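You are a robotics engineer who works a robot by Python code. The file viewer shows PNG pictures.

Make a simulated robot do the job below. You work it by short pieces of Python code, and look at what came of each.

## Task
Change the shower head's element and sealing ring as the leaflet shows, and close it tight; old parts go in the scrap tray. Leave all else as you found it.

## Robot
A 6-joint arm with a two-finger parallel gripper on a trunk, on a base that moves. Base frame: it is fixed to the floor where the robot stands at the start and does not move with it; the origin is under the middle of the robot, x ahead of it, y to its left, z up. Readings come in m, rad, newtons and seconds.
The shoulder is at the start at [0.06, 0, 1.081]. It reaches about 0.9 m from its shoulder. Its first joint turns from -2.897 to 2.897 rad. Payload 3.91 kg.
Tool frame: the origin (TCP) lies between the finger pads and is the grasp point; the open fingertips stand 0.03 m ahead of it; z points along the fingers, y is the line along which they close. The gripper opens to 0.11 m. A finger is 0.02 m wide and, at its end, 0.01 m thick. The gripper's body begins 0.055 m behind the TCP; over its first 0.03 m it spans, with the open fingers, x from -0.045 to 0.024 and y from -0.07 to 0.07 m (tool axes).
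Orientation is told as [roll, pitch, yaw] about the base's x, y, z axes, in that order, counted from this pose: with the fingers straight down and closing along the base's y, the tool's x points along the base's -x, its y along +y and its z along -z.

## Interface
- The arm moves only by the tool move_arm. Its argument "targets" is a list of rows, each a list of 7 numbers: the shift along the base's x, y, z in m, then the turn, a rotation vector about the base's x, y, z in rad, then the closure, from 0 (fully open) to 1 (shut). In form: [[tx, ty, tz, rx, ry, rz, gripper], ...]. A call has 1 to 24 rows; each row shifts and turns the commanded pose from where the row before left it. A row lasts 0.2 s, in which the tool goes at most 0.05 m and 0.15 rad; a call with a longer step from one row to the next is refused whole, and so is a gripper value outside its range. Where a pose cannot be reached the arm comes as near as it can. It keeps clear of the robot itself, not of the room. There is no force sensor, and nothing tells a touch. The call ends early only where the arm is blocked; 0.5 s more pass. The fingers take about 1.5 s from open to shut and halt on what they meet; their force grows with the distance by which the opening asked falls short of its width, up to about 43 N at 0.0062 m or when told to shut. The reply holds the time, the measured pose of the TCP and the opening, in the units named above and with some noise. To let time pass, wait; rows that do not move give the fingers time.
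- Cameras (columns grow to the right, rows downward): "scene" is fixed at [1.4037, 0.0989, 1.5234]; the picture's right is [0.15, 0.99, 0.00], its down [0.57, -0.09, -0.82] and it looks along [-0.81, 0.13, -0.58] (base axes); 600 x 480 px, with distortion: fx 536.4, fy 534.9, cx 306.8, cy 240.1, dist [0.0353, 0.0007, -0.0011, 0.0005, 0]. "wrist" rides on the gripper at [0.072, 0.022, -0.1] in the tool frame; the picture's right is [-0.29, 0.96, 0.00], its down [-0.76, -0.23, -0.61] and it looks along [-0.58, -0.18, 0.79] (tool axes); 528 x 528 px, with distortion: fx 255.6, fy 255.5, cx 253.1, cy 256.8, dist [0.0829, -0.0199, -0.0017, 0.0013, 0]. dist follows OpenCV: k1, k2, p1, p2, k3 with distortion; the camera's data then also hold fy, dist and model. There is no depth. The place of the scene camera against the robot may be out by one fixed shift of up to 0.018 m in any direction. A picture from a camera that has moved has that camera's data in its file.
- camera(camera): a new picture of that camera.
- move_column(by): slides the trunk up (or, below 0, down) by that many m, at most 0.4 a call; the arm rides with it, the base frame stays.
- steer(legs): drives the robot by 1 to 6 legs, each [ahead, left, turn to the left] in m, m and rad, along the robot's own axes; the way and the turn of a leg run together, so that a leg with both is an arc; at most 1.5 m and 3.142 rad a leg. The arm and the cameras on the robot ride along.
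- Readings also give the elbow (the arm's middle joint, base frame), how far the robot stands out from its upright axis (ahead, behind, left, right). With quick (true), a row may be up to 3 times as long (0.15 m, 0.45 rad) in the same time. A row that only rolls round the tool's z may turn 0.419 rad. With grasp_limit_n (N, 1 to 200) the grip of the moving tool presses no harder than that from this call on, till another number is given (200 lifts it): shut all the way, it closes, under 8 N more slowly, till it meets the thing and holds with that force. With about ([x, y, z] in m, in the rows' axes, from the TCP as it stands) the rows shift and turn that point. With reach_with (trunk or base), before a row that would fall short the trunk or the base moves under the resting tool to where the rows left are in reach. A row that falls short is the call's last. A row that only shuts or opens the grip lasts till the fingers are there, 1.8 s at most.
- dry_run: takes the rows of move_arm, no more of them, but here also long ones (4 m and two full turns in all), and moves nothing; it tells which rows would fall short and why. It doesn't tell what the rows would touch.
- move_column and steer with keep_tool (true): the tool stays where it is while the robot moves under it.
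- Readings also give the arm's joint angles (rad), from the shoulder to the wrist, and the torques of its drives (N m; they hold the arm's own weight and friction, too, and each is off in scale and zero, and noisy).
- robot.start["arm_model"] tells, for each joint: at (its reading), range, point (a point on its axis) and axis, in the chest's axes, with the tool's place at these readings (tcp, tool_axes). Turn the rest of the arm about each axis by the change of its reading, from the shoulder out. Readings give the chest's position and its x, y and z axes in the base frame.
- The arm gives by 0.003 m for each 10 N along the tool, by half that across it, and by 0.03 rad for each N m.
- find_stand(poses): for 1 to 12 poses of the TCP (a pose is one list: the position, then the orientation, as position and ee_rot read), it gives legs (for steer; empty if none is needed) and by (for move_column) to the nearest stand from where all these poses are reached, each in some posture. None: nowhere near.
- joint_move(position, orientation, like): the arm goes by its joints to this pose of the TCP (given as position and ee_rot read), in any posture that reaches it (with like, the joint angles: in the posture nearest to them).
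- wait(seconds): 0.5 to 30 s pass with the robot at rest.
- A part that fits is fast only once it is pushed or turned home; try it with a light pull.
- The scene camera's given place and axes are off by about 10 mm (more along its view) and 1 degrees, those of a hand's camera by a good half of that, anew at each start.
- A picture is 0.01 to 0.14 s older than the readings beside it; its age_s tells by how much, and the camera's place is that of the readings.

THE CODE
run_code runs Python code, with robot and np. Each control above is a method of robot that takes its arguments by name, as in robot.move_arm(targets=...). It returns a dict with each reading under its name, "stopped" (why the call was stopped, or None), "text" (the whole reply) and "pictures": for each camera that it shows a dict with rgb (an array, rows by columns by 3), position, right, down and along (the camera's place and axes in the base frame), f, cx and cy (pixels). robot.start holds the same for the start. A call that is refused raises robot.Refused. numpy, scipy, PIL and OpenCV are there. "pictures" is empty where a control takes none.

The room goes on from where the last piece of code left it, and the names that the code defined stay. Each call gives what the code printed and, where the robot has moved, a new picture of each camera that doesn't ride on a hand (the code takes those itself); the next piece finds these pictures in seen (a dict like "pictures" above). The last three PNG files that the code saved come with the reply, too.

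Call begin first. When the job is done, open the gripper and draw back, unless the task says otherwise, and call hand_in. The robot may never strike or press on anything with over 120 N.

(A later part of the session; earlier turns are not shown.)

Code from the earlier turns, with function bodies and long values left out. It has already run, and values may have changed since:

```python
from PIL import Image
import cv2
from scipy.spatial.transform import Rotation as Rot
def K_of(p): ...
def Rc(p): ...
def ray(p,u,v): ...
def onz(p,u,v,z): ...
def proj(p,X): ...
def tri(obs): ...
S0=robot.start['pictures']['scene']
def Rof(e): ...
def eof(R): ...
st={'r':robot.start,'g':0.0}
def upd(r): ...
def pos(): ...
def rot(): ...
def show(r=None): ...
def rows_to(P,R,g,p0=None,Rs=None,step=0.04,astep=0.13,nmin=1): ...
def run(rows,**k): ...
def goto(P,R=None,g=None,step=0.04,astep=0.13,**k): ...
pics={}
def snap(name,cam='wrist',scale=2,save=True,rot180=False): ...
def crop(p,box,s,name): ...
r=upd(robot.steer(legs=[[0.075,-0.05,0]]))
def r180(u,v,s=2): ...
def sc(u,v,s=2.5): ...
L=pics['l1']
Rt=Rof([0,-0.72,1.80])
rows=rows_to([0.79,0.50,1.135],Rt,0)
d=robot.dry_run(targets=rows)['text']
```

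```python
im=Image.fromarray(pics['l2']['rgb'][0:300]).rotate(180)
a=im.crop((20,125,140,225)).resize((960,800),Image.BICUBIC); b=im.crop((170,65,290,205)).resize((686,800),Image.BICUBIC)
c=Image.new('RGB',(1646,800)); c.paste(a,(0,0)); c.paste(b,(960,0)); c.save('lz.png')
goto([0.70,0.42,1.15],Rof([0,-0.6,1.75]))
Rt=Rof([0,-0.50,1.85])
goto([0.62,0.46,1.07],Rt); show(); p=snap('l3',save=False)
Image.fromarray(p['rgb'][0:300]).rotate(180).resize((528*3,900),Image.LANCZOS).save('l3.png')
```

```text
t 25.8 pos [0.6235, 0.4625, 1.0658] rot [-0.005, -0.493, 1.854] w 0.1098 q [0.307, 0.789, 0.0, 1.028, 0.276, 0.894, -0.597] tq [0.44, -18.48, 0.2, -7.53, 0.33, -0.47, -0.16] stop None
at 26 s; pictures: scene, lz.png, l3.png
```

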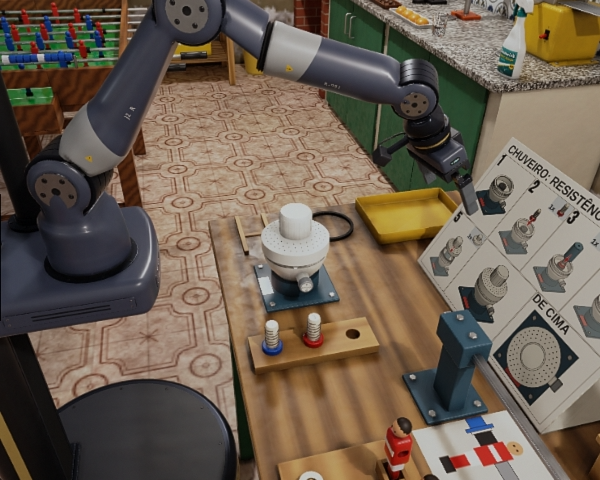

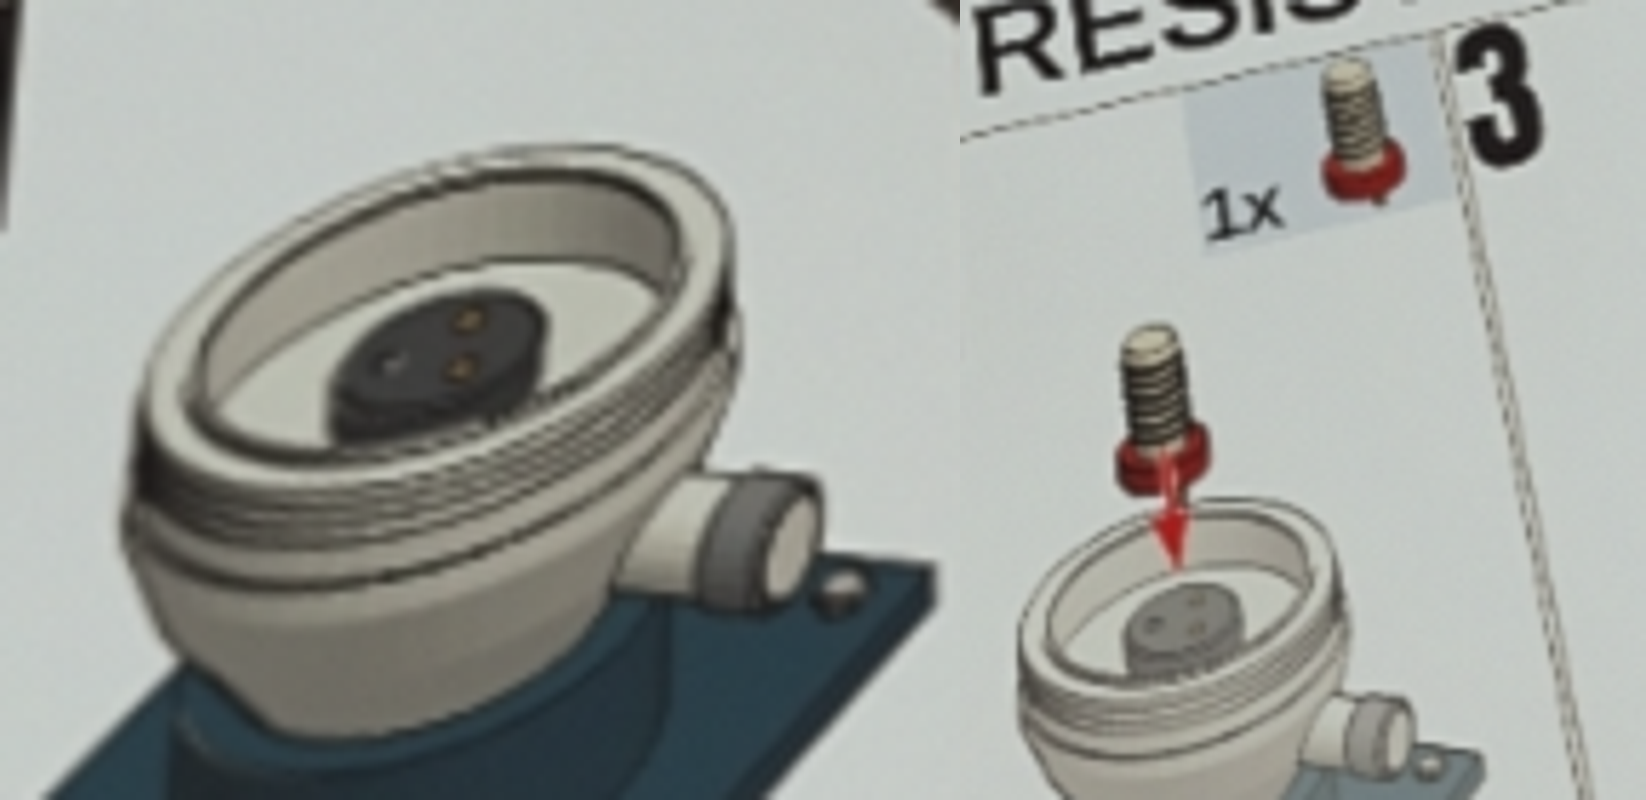

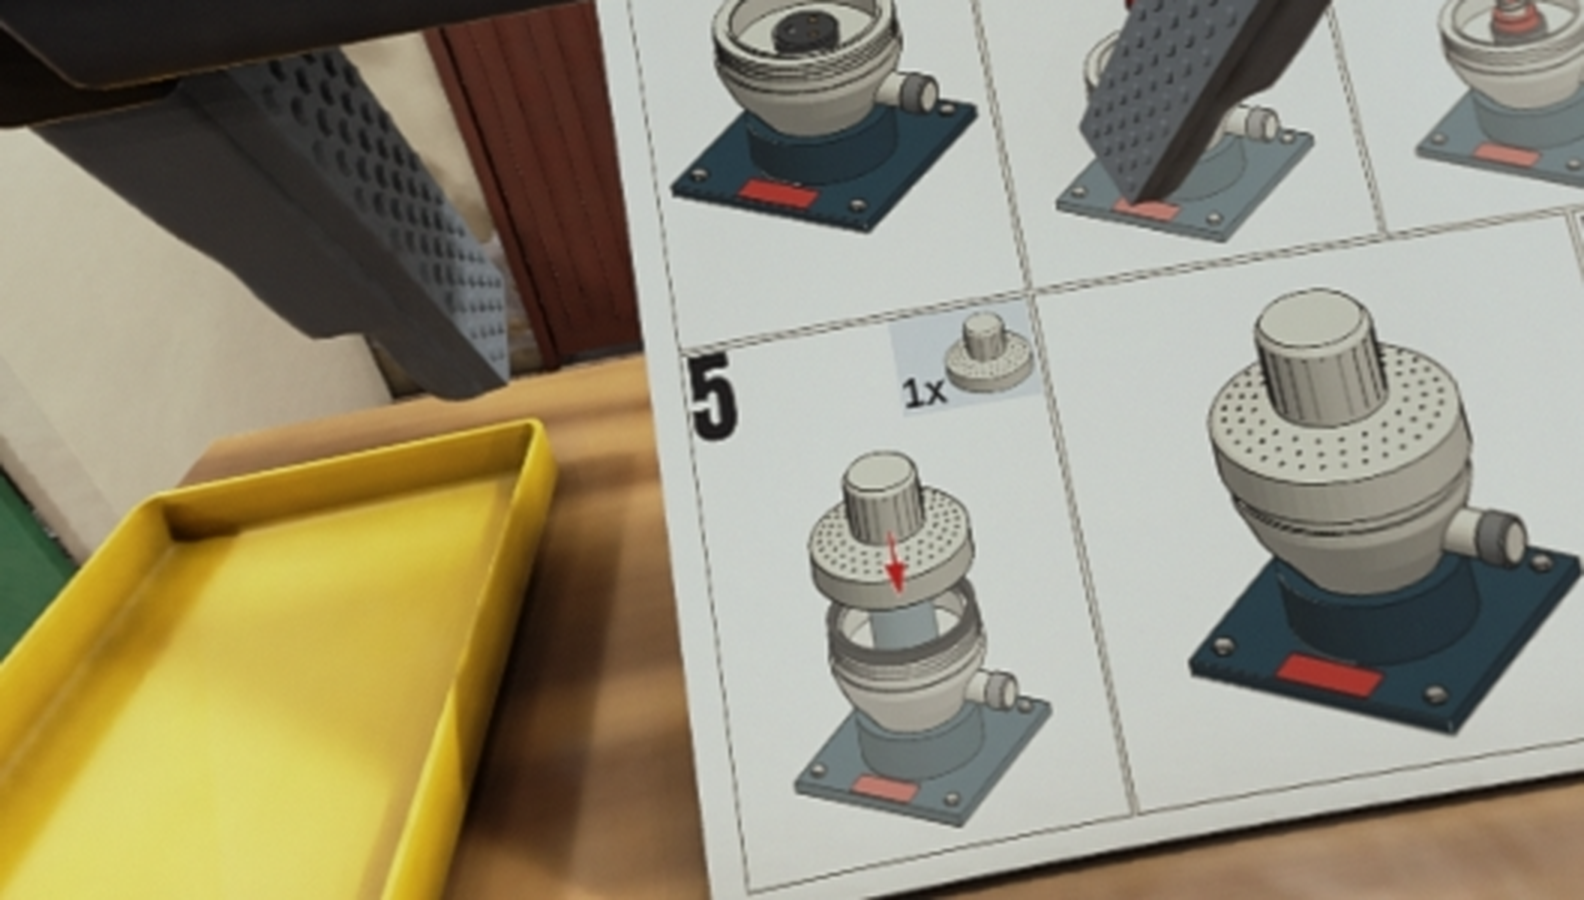

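```python
def Rz(y): return Rof([0,0,y])
def yaw_now():
    y=st['r']['ee_rot'][2]; q=st['r']['joint angles']; h=st['r']['robot x, y, heading'][2]
    ref=h-q[0]-q[6]; return y+2*np.pi*np.round((ref-y)/(2*np.pi))
def goyaw(P,y,g=None,step=0.04,astep=0.13,**k):
    # upright tool, unwrapped yaw
    if g is not None: st['g']=g
    p0=pos(); y0=yaw_now(); d=np.array(P)-p0; dy=y-y0
    n=max(1,int(np.ceil(np.linalg.norm(d)/step)),int(np.ceil(abs(dy)/astep)))
    rows=[];Rp=rot();Rs=rot(); tilt=Rot.from_matrix(Rs@Rz(y0).T).as_rotvec()
    for i in range(1,n+1):
        Rn=Rot.from_rotvec(tilt*(1-i/n)).as_matrix()@Rz(y0+dy*i/n)
        rows.append(list(map(float,np.r_[d/n,Rot.from_matrix(Rn@Rp.T).as_rotvec(),st['g']]))); Rp=Rn
    return run(rows,**k)
goto([0.61,0.36,1.14],Rof([0,-0.2,1.8]))
for i,y in enumerate([1.7,2.5,3.3,4.1,0.9,0.1,-0.7]):
    goyaw([0.60,0.205,1.10],y); robot.wait(seconds=0.5); upd(robot.wait(seconds=0.5)); show(); snap('h%d'%i,save=False)
def sheet(names,name,s=1.5,cols=3,h=310):
    W=int(528*s);H=int(h*s); rws=(len(names)+cols-1)//cols
    c=Image.new('RGB',(W*cols,H*rws))
    for i,n in enumerate(names): c.paste(Image.fromarray(pics[n]['rgb'][:h]).resize((W,H),Image.LANCZOS),(W*(i%cols),H*(i//cols)))
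    c.save(name+'.png')
sheet(['h0','h1','h2','h3'],'a',cols=2); sheet(['h4','h5','h6'],'b',cols=2)
```

```text
t 30.6 pos [0.5983, 0.208, 1.1004] rot [0.002, -0.008, 1.704] w 0.1098 q [0.257, 0.298, 0.0, 1.587, 0.003, 1.253, -0.271] tq [0.07, -10.24, 0.38, -7.09, 0.05, 0.06, -0.12] stop None
t 33.4 pos [0.6013, 0.2068, 1.1022] rot [0.004, 0.007, 2.498] w 0.1098 q [0.26, 0.3, 0.0, 1.58, -0.005, 1.267, -1.066] tq [0.0, -10.26, 0.19, -7.09, 0.01, 0.03, -0.1] stop None
t 36.2 pos [0.6011, 0.2049, 1.0997] rot [-0.001, 0.0, -2.981] w 0.1098 q [0.264, 0.291, 0.0, 1.595, 0.002, 1.253, -1.876] tq [0.06, -10.08, 0.18, -7.26, 0.01, 0.04, -0.12] stop None
t 39.0 pos [0.599, 0.2038, 1.1003] rot [-0.003, -0.005, -2.185] w 0.1098 q [0.262, 0.293, 0.0, 1.595, 0.005, 1.257, -2.672] tq [0.0, -10.21, 0.27, -7.11, 0.02, 0.01, -0.1] stop None
t 45.9 pos [0.5972, 0.2046, 1.1004] rot [-0.006, 0.004, 0.898] w 0.1098 q [0.255, 0.295, 0.0, 1.592, -0.003, 1.26, 0.538] tq [-0.02, -10.2, 0.3, -7.15, 0.03, 0.04, -0.14] stop None
t 48.7 pos [0.6014, 0.2049, 1.0997] rot [0.009, 0.001, 0.104] w 0.1098 q [0.267, 0.291, 0.0, 1.6, 0.003, 1.241, 1.318] tq [0.07, -10.09, 0.35, -7.19, 0.07, 0.01, -0.12] stop None
t 51.5 pos [0.5993, 0.205, 1.0986] rot [0.0, -0.002, -0.702] w 0.1098 q [0.26, 0.293, 0.0, 1.597, 0.0, 1.253, 2.131] tq [0.04, -10.01, 0.27, -7.15, 0.04, 0.0, -0.12] stop None
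at 51 s; pictures: scene, a.png, b.png
```

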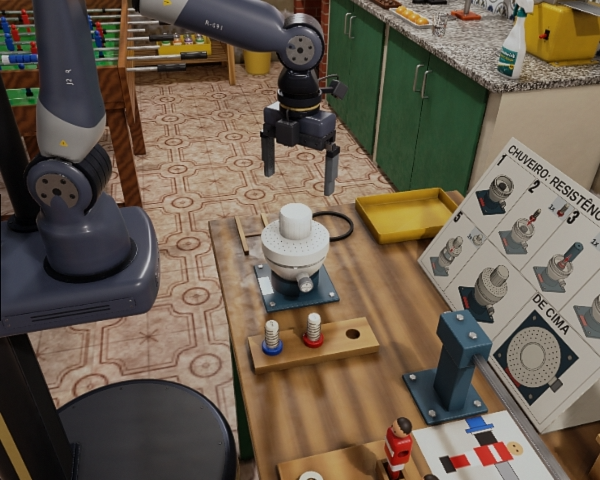

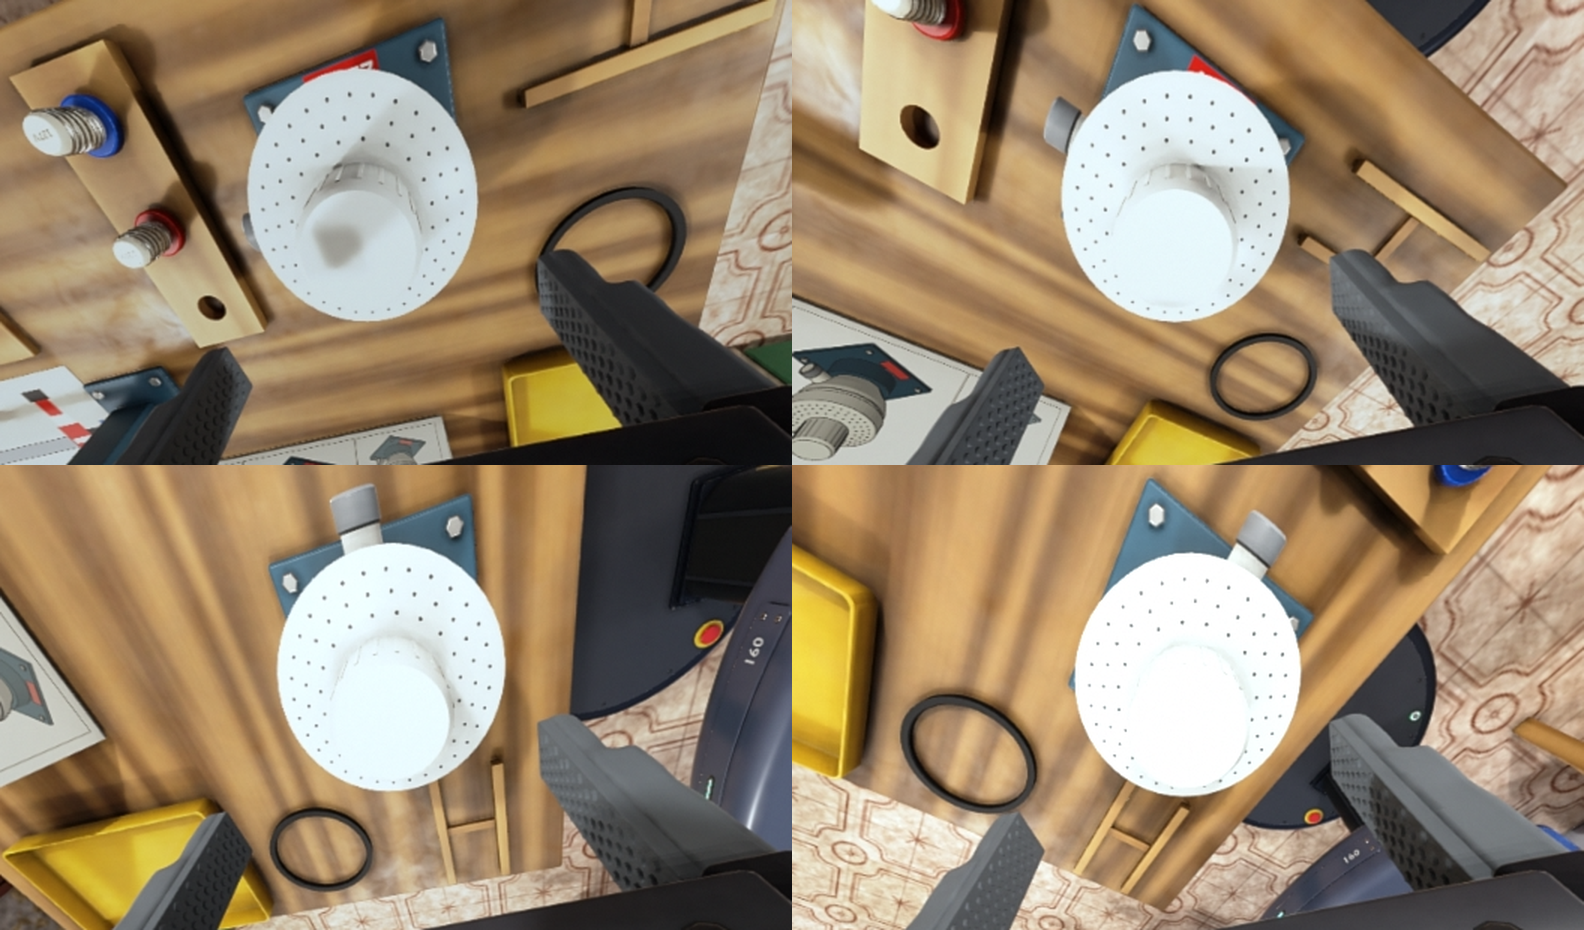

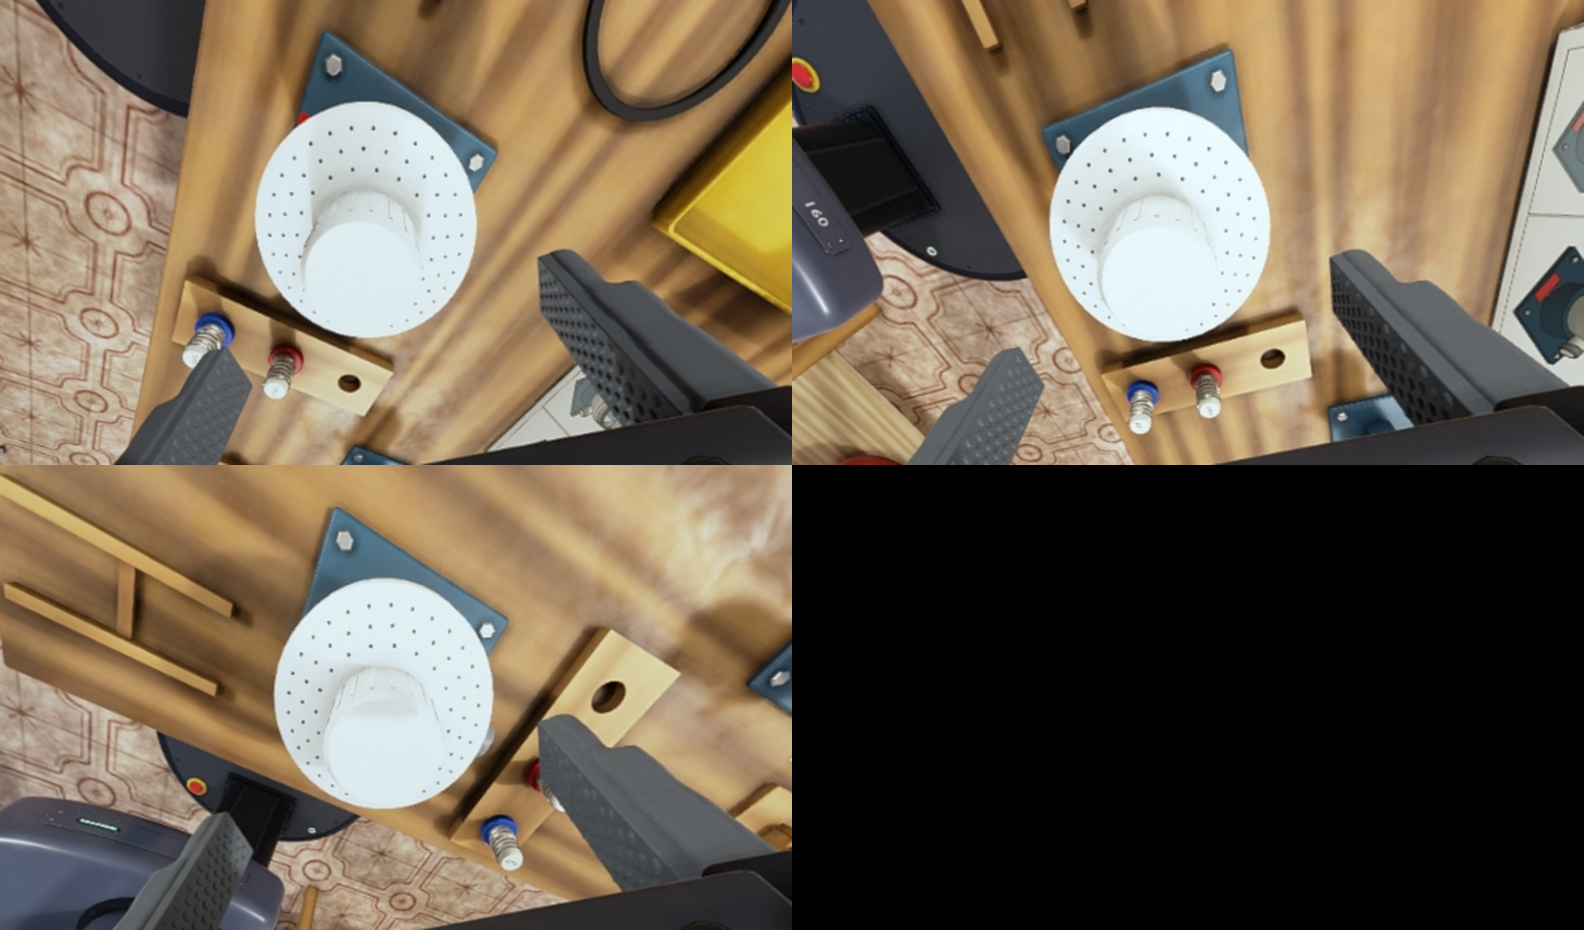

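```python
A=[];B=[];Q=[];C=[]
for i in range(8):
    r=upd(robot.wait(seconds=0.5)); A.append(r['position']+r['ee_rot']); Q.append(r['joint angles'])
    r2=robot.camera(camera='wrist'); p=r2['pictures']['wrist']
    R=Rof(r['ee_rot']); B.append(np.r_[p['position'],p['along'],p['right']]); C.append(R.T@(p['position']-np.array(r['position'])))
print(r2.keys())
print(np.array(A)); print(np.array(B)); print(np.array(Q)); print(np.array(C))
print(r['text'])
```

```text
dict_keys(['stopped', 'text', 'taken', 'pictures'])
[[ 0.5993  0.205   1.0986  0.     -0.002  -0.702 ]
 [ 0.5993  0.205   1.0986  0.     -0.002  -0.702 ]
 [ 0.5993  0.205   1.0986  0.     -0.002  -0.702 ]
 [ 0.5993  0.205   1.0986  0.     -0.002  -0.702 ]
 [ 0.5993  0.205   1.0986  0.     -0.002  -0.702 ]
 [ 0.5993  0.205   1.0986  0.     -0.002  -0.702 ]
 [ 0.5993  0.205   1.0986  0.     -0.002  -0.702 ]
 [ 0.5993  0.205   1.0986  0.     -0.002  -0.702 ]]
[[ 0.5581  0.2682  1.1998  0.3316 -0.511  -0.7931  0.8397  0.543   0.0012]
 [ 0.5581  0.2682  1.1998  0.3316 -0.511  -0.7931  0.8397  0.543   0.0012]
 [ 0.5581  0.2682  1.1998  0.3316 -0.511  -0.7931  0.8397  0.543   0.0012]
 [ 0.5581  0.2682  1.1998  0.3316 -0.511  -0.7931  0.8397  0.543   0.0012]
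 [ 0.5581  0.2682  1.1998  0.3315 -0.511  -0.7931  0.8397  0.543   0.0012]
 [ 0.5581  0.2682  1.1998  0.3316 -0.511  -0.7931  0.8397  0.5431  0.0012]
 [ 0.5581  0.2682  1.1998  0.3316 -0.511  -0.7931  0.8397  0.5431  0.0012]
 [ 0.5581  0.2682  1.1998  0.3315 -0.511  -0.7931  0.8397  0.543   0.0012]]
[[0.26  0.293 0.    1.597 0.    1.253 2.131]
 [0.26  0.293 0.    1.597 0.    1.253 2.131]
 [0.26  0.293 0.    1.597 0.    1.253 2.131]
 [0.26  0.293 0.    1.597 0.    1.253 2.131]
 [0.26  0.293 0.    1.597 0.    1.253 2.131]
 [0.26  0.293 0.    1.597 0.    1.253 2.131]
 [0.26  0.293 0.    1.597 0.    1.253 2.131]
 [0.26  0.293 0.    1.597 0.    1.253 2.131]]
[[ 0.0721  0.0217 -0.1013]
 [ 0.0721  0.0217 -0.1013]
 [ 0.0721  0.0217 -0.1013]
 [ 0.0721  0.0217 -0.1013]
 [ 0.0721  0.0217 -0.1013]
 [ 0.0721  0.0217 -0.1013]
 [ 0.0721  0.0217 -0.1013]
 [ 0.0721  0.0217 -0.1013]]
clock: 55.6
position: [0.5993, 0.205, 1.0986]
ee_rot: [0.0, -0.002, -0.702]
gripper_width: 0.1098
joint angles: [0.26, 0.293, 0.0, 1.597, 0.0, 1.253, 2.131]
joint torques: [0.16, -10.11, 0.18, -7.05, 0.05, 0.0, -0.1]
elbow: [0.5537, -0.1041, 1.4406]
trunk travel left (down, up): [-0.521, 0.069]
robot x, y, heading: [0.5534, -0.2393, 1.69]
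stands out: [0.526, 0.296, 0.296, 0.296]
chest position: [0.5521, -0.2379, 1.0819]
chest axes: [[-0.118, 0.993, -0.0004], [-0.993, -0.118, -0.0003], [-0.0003, 0.0004, 1.0]]
at 56 s; pictures: scene
```

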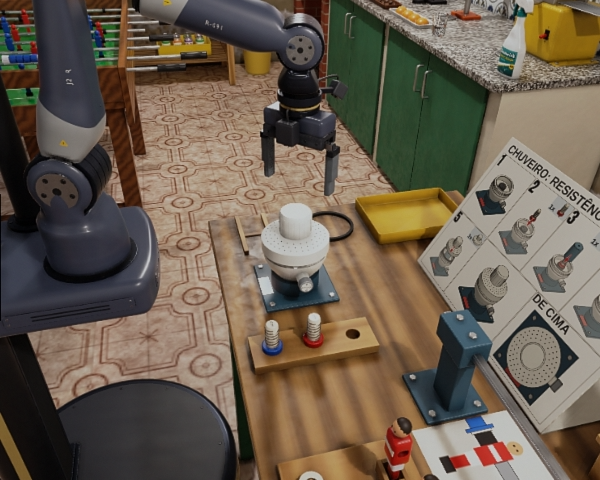

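```python
for n,p in pics.items():
    R=p['R']; t=R.T@(p['position']-p['tcp']); M=Rc(p)@R
    print(n,t,Rot.from_matrix(M.T).as_rotvec(), p['position'])
```

```text
o1 [ 0.0712  0.0208 -0.099 ] [-0.4511 -0.606   1.789 ] [0.5052 0.0896 1.3223]
f1 [ 0.0741  0.0215 -0.0994] [-0.4506 -0.608   1.7891] [ 0.3532 -0.0594  1.3169]
l1 [ 0.0718  0.0231 -0.1   ] [-0.4506 -0.603   1.7869] [0.755  0.2604 1.2282]
l2 [ 0.0712  0.0237 -0.101 ] [-0.4524 -0.6052  1.7877] [0.798  0.3787 1.1608]
l3 [ 0.0718  0.0221 -0.1006] [-0.4487 -0.6048  1.7922] [0.6328 0.3498 1.1203]
h0 [ 0.0699  0.0231 -0.0991] [-0.4457 -0.6064  1.7908] [0.585  0.1349 1.199 ]
h1 [ 0.0705  0.0216 -0.0987] [-0.4486 -0.6077  1.7907] [0.6444 0.1479 1.2015]
h2 [ 0.0709  0.0216 -0.1011] [-0.449  -0.6074  1.7922] [0.6746 0.1948 1.2008]
h3 [ 0.0717  0.0219 -0.0991] [-0.4508 -0.6068  1.7914] [0.6587 0.25   1.199 ]
h4 [ 0.0724  0.0213 -0.0999] [-0.4513 -0.6058  1.7887] [0.5352 0.162  1.2005]
h5 [ 0.0729  0.021  -0.0981] [-0.4519 -0.608   1.7907] [0.5269 0.2173 1.1981]
h6 [ 0.0721  0.0217 -0.1013] [-0.4501 -0.6058  1.7904] [0.5581 0.2682 1.1998]
at 56 s; pictures: none, as the robot has not moved
```

```python
def ortho(p,x0,x1,y0,y1,z,res=0.0005,interp=cv2.INTER_CUBIC):
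    xs=np.arange(x0,x1,res); ys=np.arange(y1,y0,-res); X,Y=np.meshgrid(xs,ys)
    P=np.c_[X.ravel(),Y.ravel(),np.full(X.size,z)]
    Yc=(P-np.array(p['position']))@Rc(p).T
    x=Yc[:,0]/Yc[:,2]; y=Yc[:,1]/Yc[:,2]; r2=x*x+y*y; k1,k2,p1,p2,k3=p['dist']
    f=1+k1*r2+k2*r2*r2
    u=p['f']*(x*f+2*p1*x*y+p2*(r2+2*x*x))+p['cx']; v=p.get('fy',p['f'])*(y*f+p1*(r2+2*y*y)+2*p2*x*y)+p['cy']
    bad=(Yc[:,2]<=0)|(r2>2.6); u[bad]=-10
    return cv2.remap(p['rgb'],u.reshape(X.shape).astype('f4'),v.reshape(X.shape).astype('f4'),interp)
ims=[ortho(pics['h%d'%i],0.51,0.69,0.12,0.30,0.965,0.00045) for i in range(7)]
ims.append(ims[0]*0)
Image.fromarray(np.vstack([np.hstack(ims[:4]),np.hstack(ims[4:])])).save('a.png')
ims=[ortho(pics['h%d'%i],0.33,0.87,0.02,0.45,0.853,0.001) for i in range(7)]+[ortho(pics['o1'],0.33,0.87,0.02,0.45,0.853,0.001),ortho(S0,0.33,0.87,0.02,0.45,0.853,0.001)]
Image.fromarray(np.vstack([np.hstack(ims[:3]),np.hstack(ims[3:6]),np.hstack(ims[6:])])).save('b.png')
```

```text
at 56 s; pictures: a.png, b.png
```

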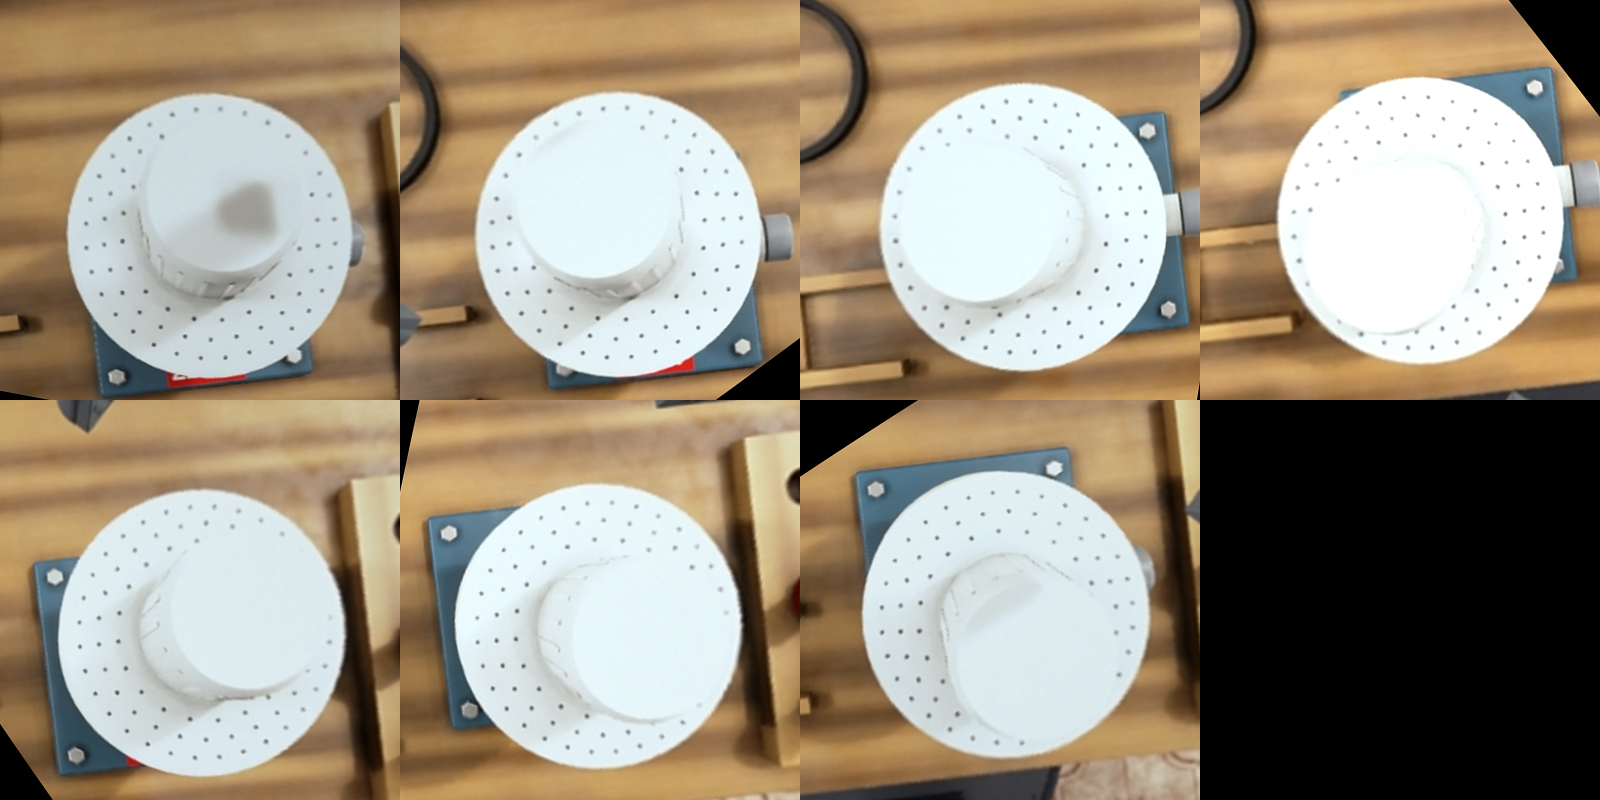

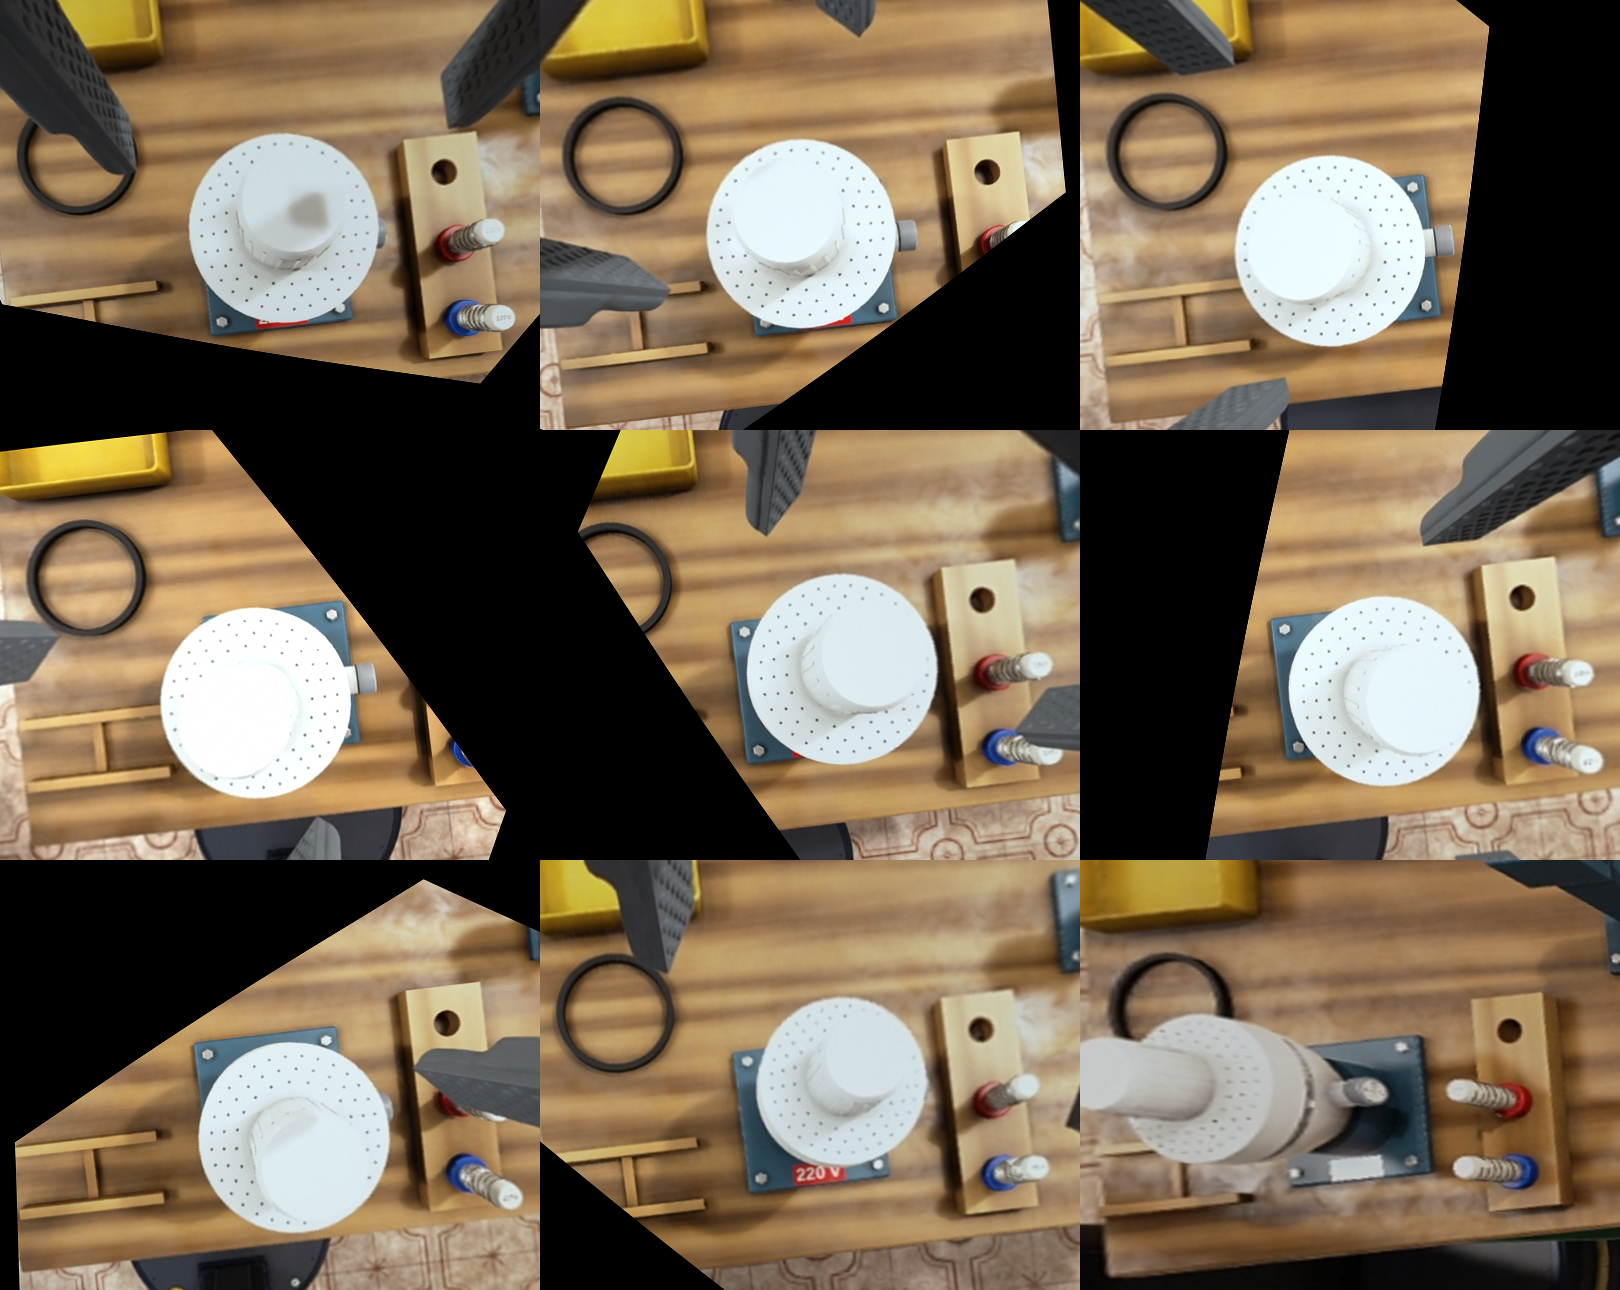

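```python
C0=np.array([0.604,0.195,0.975])
views=[([0,0,0.3],0.20),([0.4,0,0.9],0.14),([0,-0.45,1.3],0.14),([-0.4,0,1.7],0.14),([0,0.35,1.9],0.14),([0,-0.45,2.7],0.14),([0,0,2.2],0.09),([0,0,1.2],0.09)]
for i,(e,d) in enumerate(views):
    R=Rof(e); P=C0-R[:,2]*d
    rows=rows_to(P,R,0); t=robot.dry_run(targets=rows)['text']
    if not t.startswith('every'): print(i,t); continue
    run(rows); upd(robot.wait(seconds=0.5)); show(); snap('k%d'%i,save=False)
sheet(['k%d'%i for i in range(8) if 'k%d'%i in pics],'a',s=1,cols=3)
```

```text
t 58.1 pos [0.6057, 0.1955, 1.1749] rot [-0.003, 0.001, 0.298] w 0.1098 q [0.278, 0.211, 0.0, 1.459, 0.0, 1.475, 1.112] tq [0.11, -8.75, 0.31, -7.68, 0.06, 0.03, -0.05] stop None
t 60.1 pos [0.6456, 0.1598, 1.1076] rot [0.398, -0.006, 0.898] w 0.1098 q [0.634, 0.155, 0.0, 1.785, 0.428, 1.166, -0.005] tq [-0.19, -8.0, 0.36, -7.18, 0.37, 0.03, -0.07] stop None
t 62.4 pos [0.5878, 0.138, 1.099] rot [0.002, -0.45, 1.302] w 0.1098 q [0.202, -0.105, 0.0, 2.072, -0.115, 0.737, 0.253] tq [0.09, -3.19, 0.25, -7.38, 0.0, -0.41, -0.13] stop None
t 64.6 pos [0.551, 0.1891, 1.104] rot [-0.404, 0.009, 1.701] w 0.1098 q [-0.087, 0.255, 0.0, 1.684, -0.422, 1.271, 0.215] tq [0.05, -9.41, 0.27, -6.87, -0.35, 0.06, -0.13] stop None
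t 66.7 pos [0.5874, 0.2378, 1.105] rot [0.001, 0.345, 1.897] w 0.1098 q [0.162, 0.545, 0.0, 1.264, -0.122, 1.656, -0.361] tq [0.11, -14.35, 0.19, -6.92, -0.11, 0.34, -0.1] stop None
t 69.5 pos [0.6606, 0.1708, 1.1029] rot [-0.005, -0.447, 2.697] w 0.1098 q [0.681, 0.26, 0.0, 1.693, 0.466, 1.274, -1.847] tq [-0.01, -9.23, 0.28, -6.94, 0.44, 0.15, -0.08] stop None
t 71.6 pos [0.6055, 0.1956, 1.0638] rot [0.006, 0.0, 2.197] w 0.1098 q [0.279, 0.318, 0.0, 1.681, 0.005, 1.147, -0.791] tq [0.2, -10.49, 0.23, -6.55, 0.08, 0.03, -0.15] stop None
t 74.0 pos [0.602, 0.1944, 1.065] rot [0.004, 0.005, 1.204] w 0.1098 q [0.272, 0.312, 0.0, 1.684, 0.005, 1.147, 0.211] tq [0.09, -10.02, 0.26, -6.68, 0.04, 0.04, -0.17] stop None
at 74 s; pictures: scene, a.png
```

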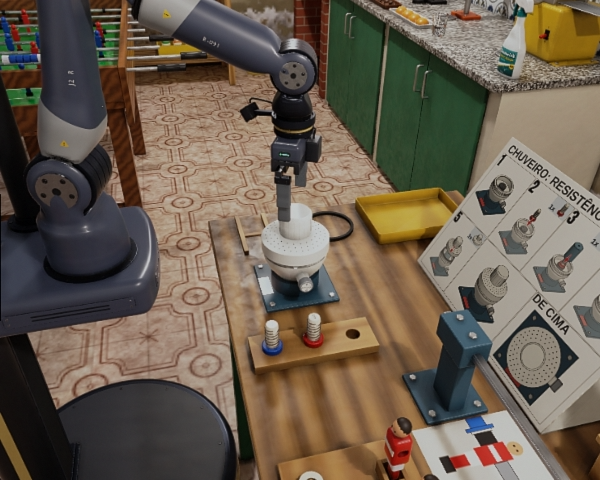

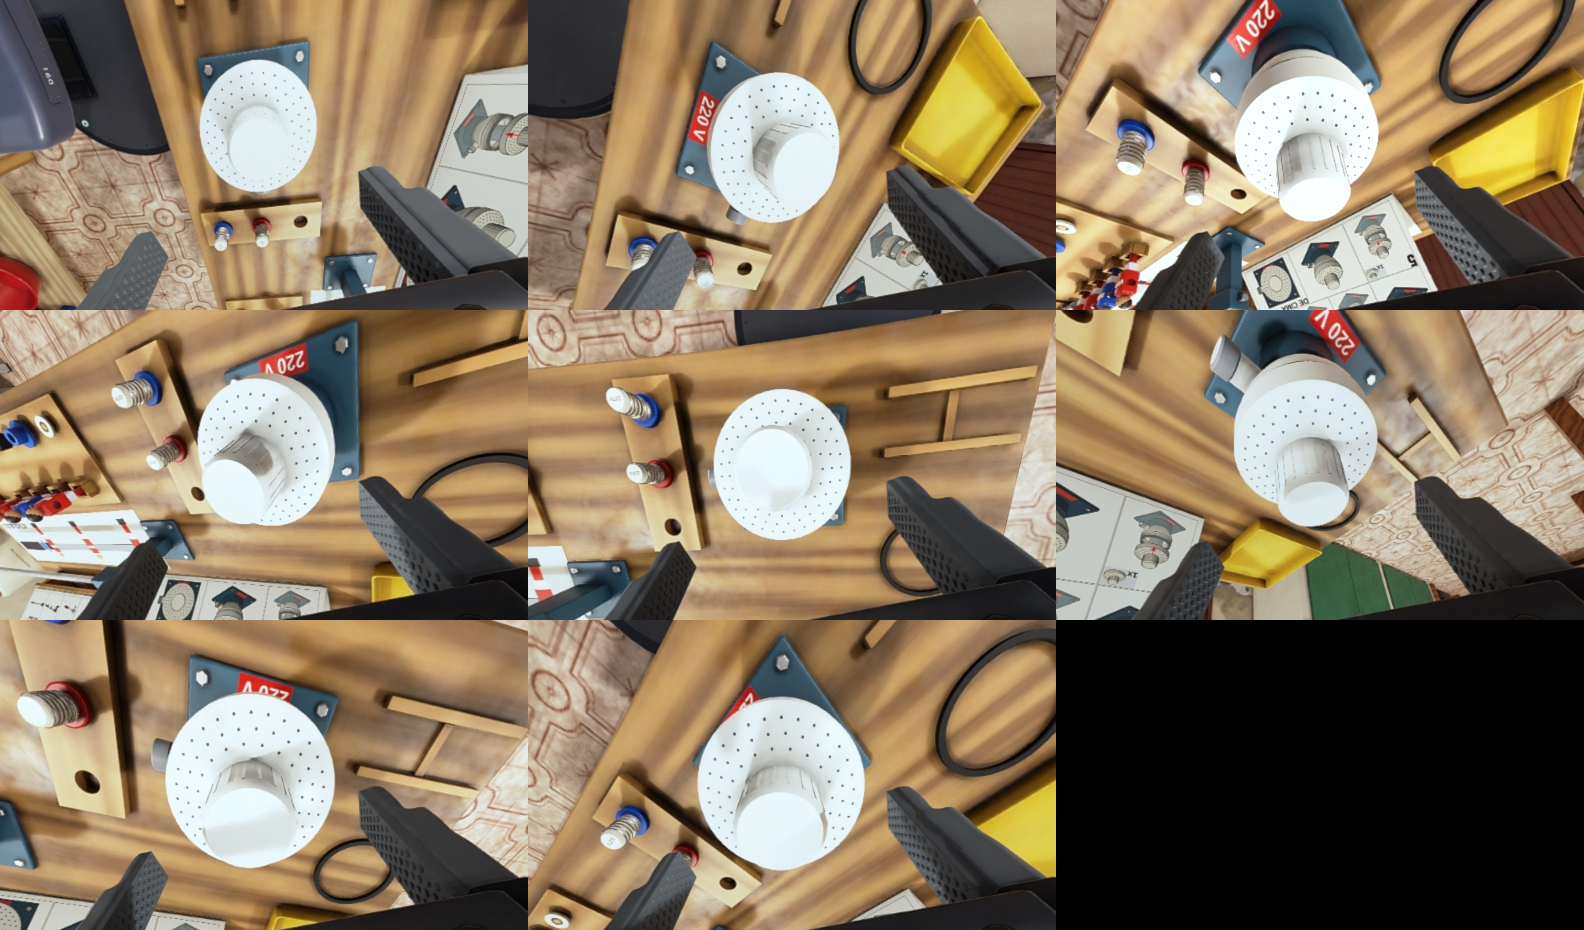

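```python
from scipy import ndimage as ndi
from scipy.optimize import least_squares
def holes(p,C=C0):
    g=p['rgb'].astype(float).mean(2)
    bg=ndi.median_filter(g,7); d=bg-g
    ds=ndi.gaussian_filter(d,0.7)
    mx=(ds==ndi.maximum_filter(ds,5))&(ds>14)&(bg>140)
    sat=ndi.maximum_filter(p['rgb'].astype(float).max(2)-p['rgb'].min(2),5)
    out=[]
    for v,u in zip(*np.nonzero(mx)):
        if v<4 or u<4 or u>520 or v>300 or sat[v,u]>40: continue
        ring=d[v-3:v+4,u-3:u+4].copy(); ring[1:6,1:6]=0
        if ring.max()>0.35*d[v,u]: continue
        w=np.clip(d[v-2:v+3,u-2:u+3]-3,0,None); yy,xx=np.mgrid[-2:3,-2:3]
        uu,vv=u+(w*xx).sum()/w.sum(),v+(w*yy).sum()/w.sum()
        X=onz(p,uu,vv,C[2])
        if 0.028<np.linalg.norm(X[:2]-C[:2])<0.064: out.append((uu,vv))
    return np.array(out)
names=['h%d'%i for i in range(7)]+['k%d'%i for i in range(8)]
H={n:holes(pics[n]) for n in names}
print({n:len(H[n]) for n in names})
p=pics['k4']; X=np.array([onz(p,u,v,0.975)[:2] for u,v in H['k4']])
def fitrings(X,c0):
    def f(x):
        r=np.linalg.norm(X-x[:2],axis=1); return np.min(np.abs(r[:,None]-x[2:][None]),1)
    best=None
    for dx in np.arange(-.008,.009,.004):
        for dy in np.arange(-.008,.009,.004):
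            s=least_squares(f,np.r_[c0+[dx,dy],0.037,0.045,0.053],loss='soft_l1',f_scale=0.0005,x_scale=0.001)
            if best is None or s.cost<best.cost: best=s
    return best.x
x=fitrings(X,C0[:2]); print(x)
r=np.linalg.norm(X-x[:2],axis=1); a=np.degrees(np.arctan2(*(X-x[:2]).T[::-1]))
for k in range(3):
    m=abs(r-x[2+k])<0.002; print(np.sort(a[m]).round(1))
```

```text
{'h0': 65, 'h1': 65, 'h2': 66, 'h3': 64, 'h4': 62, 'h5': 60, 'h6': 55, 'k0': 68, 'k1': 54, 'k2': 55, 'k3': 55, 'k4': 74, 'k5': 55, 'k6': 54, 'k7': 55}
[0.6045 0.1936 0.0387 0.0467 0.0544]
[-173.4 -155.2 -137.  -118.7 -100.7  -82.8  -65.    60.2   77.7   95.9
  114.   132.2  150.2  168.3]
[-173.4 -159.4 -145.8 -131.8 -117.9 -104.   -90.   -76.2  -62.5  -48.6
  -34.8  -21.    -7.3    6.6   20.4   34.1   48.1   61.8   75.5   89.4
  103.1  117.   130.9  144.7  158.9  172.6]
[-173.5 -162.2 -151.  -139.8 -128.5 -117.2 -106.   -94.7  -83.5  -72.1
  -60.8  -49.7  -38.4  -27.1  -15.8   -4.5    6.6   17.9   29.3   40.6
   51.8   63.1   74.2   85.3   96.7  108.   119.   130.4  141.4  152.8
  164.1  175.4]
at 74 s; pictures: none, as the robot has not moved
```

```python
NS=[20,26,32]
def pattern(c,ph,rs):
    return np.vstack([np.c_[c[0]+r*np.cos(ph+np.arange(n)*2*np.pi/n),c[1]+r*np.sin(ph+np.arange(n)*2*np.pi/n),np.full(n,c[2])] for n,r in zip(NS,rs)])
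rs0=np.array([.0387,.0467,.0544])
assoc={}
for n in names:
    p=pics[n]; X=np.array([onz(p,u,v,0.975)[:2] for u,v in H[n]])
    def f(x):
        M=pattern([x[0],x[1],0],np.radians(6.6)+x[2]*10,rs0*(1+x[3]*10))[:,:2]
        return np.min(np.linalg.norm(X[:,None]-M[None],axis=2),1)
    best=None
    for dx in np.arange(-.009,.01,.003):
        for dy in np.arange(-.009,.01,.003):
            s=least_squares(f,np.r_[C0[:2]+[dx,dy],0,0],loss='soft_l1',f_scale=0.0005,x_scale=0.001,max_nfev=25)
            if best is None or s.cost<best.cost: best=s
    x=best.x; M=pattern([x[0],x[1],0],np.radians(6.6)+x[2]*10,rs0*(1+x[3]*10))[:,:2]
    D=np.linalg.norm(X[:,None]-M[None],axis=2); ok=D.min(1)<0.0015
    assoc[n]=(H[n][ok],D.argmin(1)[ok]); print(n,x,ok.sum(),np.median(D.min(1)))
def corr(p,m):
    q=dict(p); R=Rc(p); q['position']=np.array(p['position'])+R.T@m[:3]
    R2=Rot.from_rotvec(m[3:6]).as_matrix().T@R; q['right'],q['down'],q['along']=R2; return q
def res(x):
    M=pattern(x[6:9],x[9],x[10:13])
    return np.concatenate([(proj(corr(pics[n],x[:6]),M[assoc[n][1]])-assoc[n][0]).ravel() for n in names])
s=least_squares(res,np.r_[np.zeros(6),C0,np.radians(6.6),rs0],loss='soft_l1',x_scale=0.001); print(s.x, np.sqrt(np.mean(s.fun**2)))
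M=pattern(s.x[6:9],s.x[9],s.x[10:13])
for n in names:
    e=proj(corr(pics[n],s.x[:6]),M[assoc[n][1]])-assoc[n][0]; print(n,e.mean(0),e.std(0))
```

```text
h0 [ 0.6039  0.1928  0.0001 -0.0011] 64 0.0003401157387412274
h1 [ 0.6088  0.1938  0.0001 -0.001 ] 64 0.00033137042467988777
h2 [ 0.6114  0.1981 -0.0001 -0.0003] 64 0.0003690864732393606
h3 [ 0.6099  0.202   0.     -0.0006] 63 0.000399812279073696
h4 [ 0.5995  0.1945  0.0003 -0.0004] 61 0.0004452038115986128
h5 [ 0.5978  0.1986  0.0001 -0.0011] 59 0.0004164245816393395
h6 [ 0.6014  0.2047  0.     -0.0003] 55 0.0004983901951061063
k0 [ 0.5971  0.1992  0.     -0.0007] 68 0.00032920690955101975
k1 [ 0.6014  0.1927  0.0002 -0.0005] 54 0.000607341347781617
k2 [ 0.6     0.1887  0.0004 -0.0024] 35 0.0013230269407256796
k3 [ 0.6027  0.1915 -0.     -0.0011] 43 0.0007748546232225176
k4 [ 0.6045  0.1936 -0.     -0.    ] 72 0.00019625498435684577
k5 [ 0.6127  0.1923  0.0005 -0.0016] 36 0.0012857407608450613
k6 [ 0.6073  0.1936  0.0002 -0.0009] 54 0.00046250563081119233
k7 [ 0.6009  0.1937  0.0001 -0.0008] 55 0.0004321968666893538
[ 0.003  -0.0012  0.0012 -0.0219 -0.0133  0.0028  0.6048  0.1985  0.9695
  0.1073  0.0391  0.0474  0.0556] 0.7245093555830474
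h0 [-0.2299 -0.652 ] [0.3727 0.5149]
h1 [ 0.1217 -0.1564] [0.2913 0.4394]
h2 [0.1346 0.32  ] [0.3269 0.5271]
h3 [-0.955  -0.4636] [0.3021 0.5124]
h4 [0.3466 0.3829] [0.3409 0.5956]
h5 [1.4455 0.4405] [0.2644 0.5362]
h6 [-0.7896  0.5077] [0.3874 0.631 ]
k0 [-0.3623  0.0157] [0.2414 0.3736]
k1 [ 0.7511 -0.1484] [0.6032 0.3435]
k2 [0.1627 0.4901] [0.1998 1.0356]
k3 [ 1.0894 -0.0898] [0.5364 0.5385]
k4 [-0.0448  0.1059] [0.2672 0.3357]
k5 [-0.2693 -0.1637] [0.1774 1.0258]
k6 [ 0.2468 -0.7656] [0.3226 0.6931]
k7 [-0.819   0.2924] [0.3857 0.7356]
at 74 s; pictures: none, as the robot has not moved
```

```python
def pat2(x):
    M=pattern(x[6:9],x[9],x[10:13]); M[:20,2]+=x[13]; M[20:46,2]+=x[14]; return M
def res(x):
    M=pat2(x)
    return np.concatenate([(proj(corr(pics[n],x[:6]),M[assoc[n][1]])-assoc[n][0]).ravel() for n in names])
x=np.r_[s.x,0,0]
for it in range(3):
    s2=least_squares(res,x,loss='soft_l1',x_scale=0.001); x=s2.x; M=pat2(x)
    for n in names:
        D=np.linalg.norm(H[n][:,None]-proj(corr(pics[n],x[:6]),M)[None],axis=2); ok=D.min(1)<2.5; assoc[n]=(H[n][ok],D.argmin(1)[ok])
print(x, np.sqrt(np.mean(s2.fun**2)))
for n in names:
    e=proj(corr(pics[n],x[:6]),M[assoc[n][1]])-assoc[n][0]; print(n,len(e),e.mean(0),e.std(0))
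xcal=x.copy()
```

```text
[ 0.003  -0.0006  0.0019 -0.019  -0.0132  0.0034  0.6048  0.1985  0.9686
  0.1067  0.0391  0.0473  0.0555  0.0041  0.002 ] 0.5914694458707608
h0 64 [-0.2475 -0.681 ] [0.3096 0.251 ]
h1 64 [ 0.0973 -0.1211] [0.2285 0.1335]
h2 64 [0.0417 0.388 ] [0.2085 0.3219]
h3 63 [-1.0975 -0.4115] [0.1861 0.1819]
h4 61 [0.3164 0.3965] [0.1912 0.2709]
h5 59 [1.3787 0.3839] [0.1756 0.1209]
h6 55 [-0.906   0.5243] [0.2662 0.3508]
k0 68 [-0.4123  0.1216] [0.2091 0.1677]
k1 54 [ 0.946  -0.1847] [0.1081 0.1817]
k2 55 [0.2128 0.304 ] [0.1166 0.2518]
k3 55 [ 1.1225 -0.1605] [0.2133 0.215 ]
k4 72 [-0.0699  0.0767] [0.133  0.2138]
k5 55 [-0.2908 -0.249 ] [0.1522 0.3012]
k6 54 [ 0.2595 -0.7231] [0.1315 0.1115]
k7 55 [-0.7833  0.2543] [0.1715 0.1919]
at 74 s; pictures: none, as the robot has not moved
```

```python
MOUNT=xcal[:6].copy()
Mn=Rot.from_rotvec(np.mean([Rot.from_matrix((Rc(p)@p['R']).T).as_rotvec() for p in pics.values()],0)).as_matrix()  # cam axes in tool
tn=np.array([0.07172,0.02193,-0.1])
def toolpose(praw):
    R=Rc(praw).T@Mn.T; U,_,Vt=np.linalg.svd(R); R=U@Vt
    return np.array(praw['position'])-R@tn,R
def cal(p):
    if p.get('cal'): return p
    q=corr(p,MOUNT); q['cal']=True; q['tp'],q['tR']=toolpose(p); return q
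raw=dict(pics)
for n in list(pics): pics[n]=cal(pics[n])
def snap(name,save=False):
    r=robot.camera(camera='wrist'); p=r['pictures']['wrist']; p['tcp']=pos(); p['R']=rot(); p['w']=st['r']['gripper_width']; raw[name]=p; p=cal(p); pics[name]=p
    if save: Image.fromarray(p['rgb'][:330]).resize((1584,990),Image.BICUBIC).save(name+'.png')
    return p
def circ(c,r,n=72):
    th=np.linspace(0,2*np.pi,n,endpoint=False); return np.c_[c[0]+r*np.cos(th),c[1]+r*np.sin(th),np.full(n,c[2])]
def over(p,pts,box=(0,0,528,330),s=3,rad=1):
    im=np.array(Image.fromarray(p['rgb']).crop(box).resize(((box[2]-box[0])*s,(box[3]-box[1])*s),Image.BICUBIC))
    cols=[(255,0,0),(0,255,0),(0,0,255),(255,0,255),(0,255,255),(255,255,0)]
    for i,P in enumerate(pts):
        for u,v in proj(p,P):
            if abs(u)<3000 and abs(v)<3000: cv2.circle(im,(int(round((u-box[0]+.5)*s-.5)),int(round((v-box[1]+.5)*s-.5))),rad,cols[i%6],-1)
    return im
def T2W(p,X): return p['tp']+np.atleast_2d(X)@p['tR'].T
HC=np.array([0.6048,0.1985])
p=pics['k2']
fing=[[x,y*0.055,z] for x in(-.01,.01) for y in (-1,1) for z in np.arange(-0.03,0.031,0.005)]
Image.fromarray(over(p,[T2W(p,fing),circ([*HC,0.9665],0.064),circ([*HC,1.02],0.0275),circ([*HC,0.975],0.03)],rad=2)).save('a.png')
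p=pics['k5']
Image.fromarray(over(p,[T2W(p,fing),circ([*HC,0.9665],0.064),circ([*HC,1.02],0.0275),circ([*HC,0.975],0.03)],rad=2)).save('b.png')
```

```text
at 74 s; pictures: a.png, b.png
```

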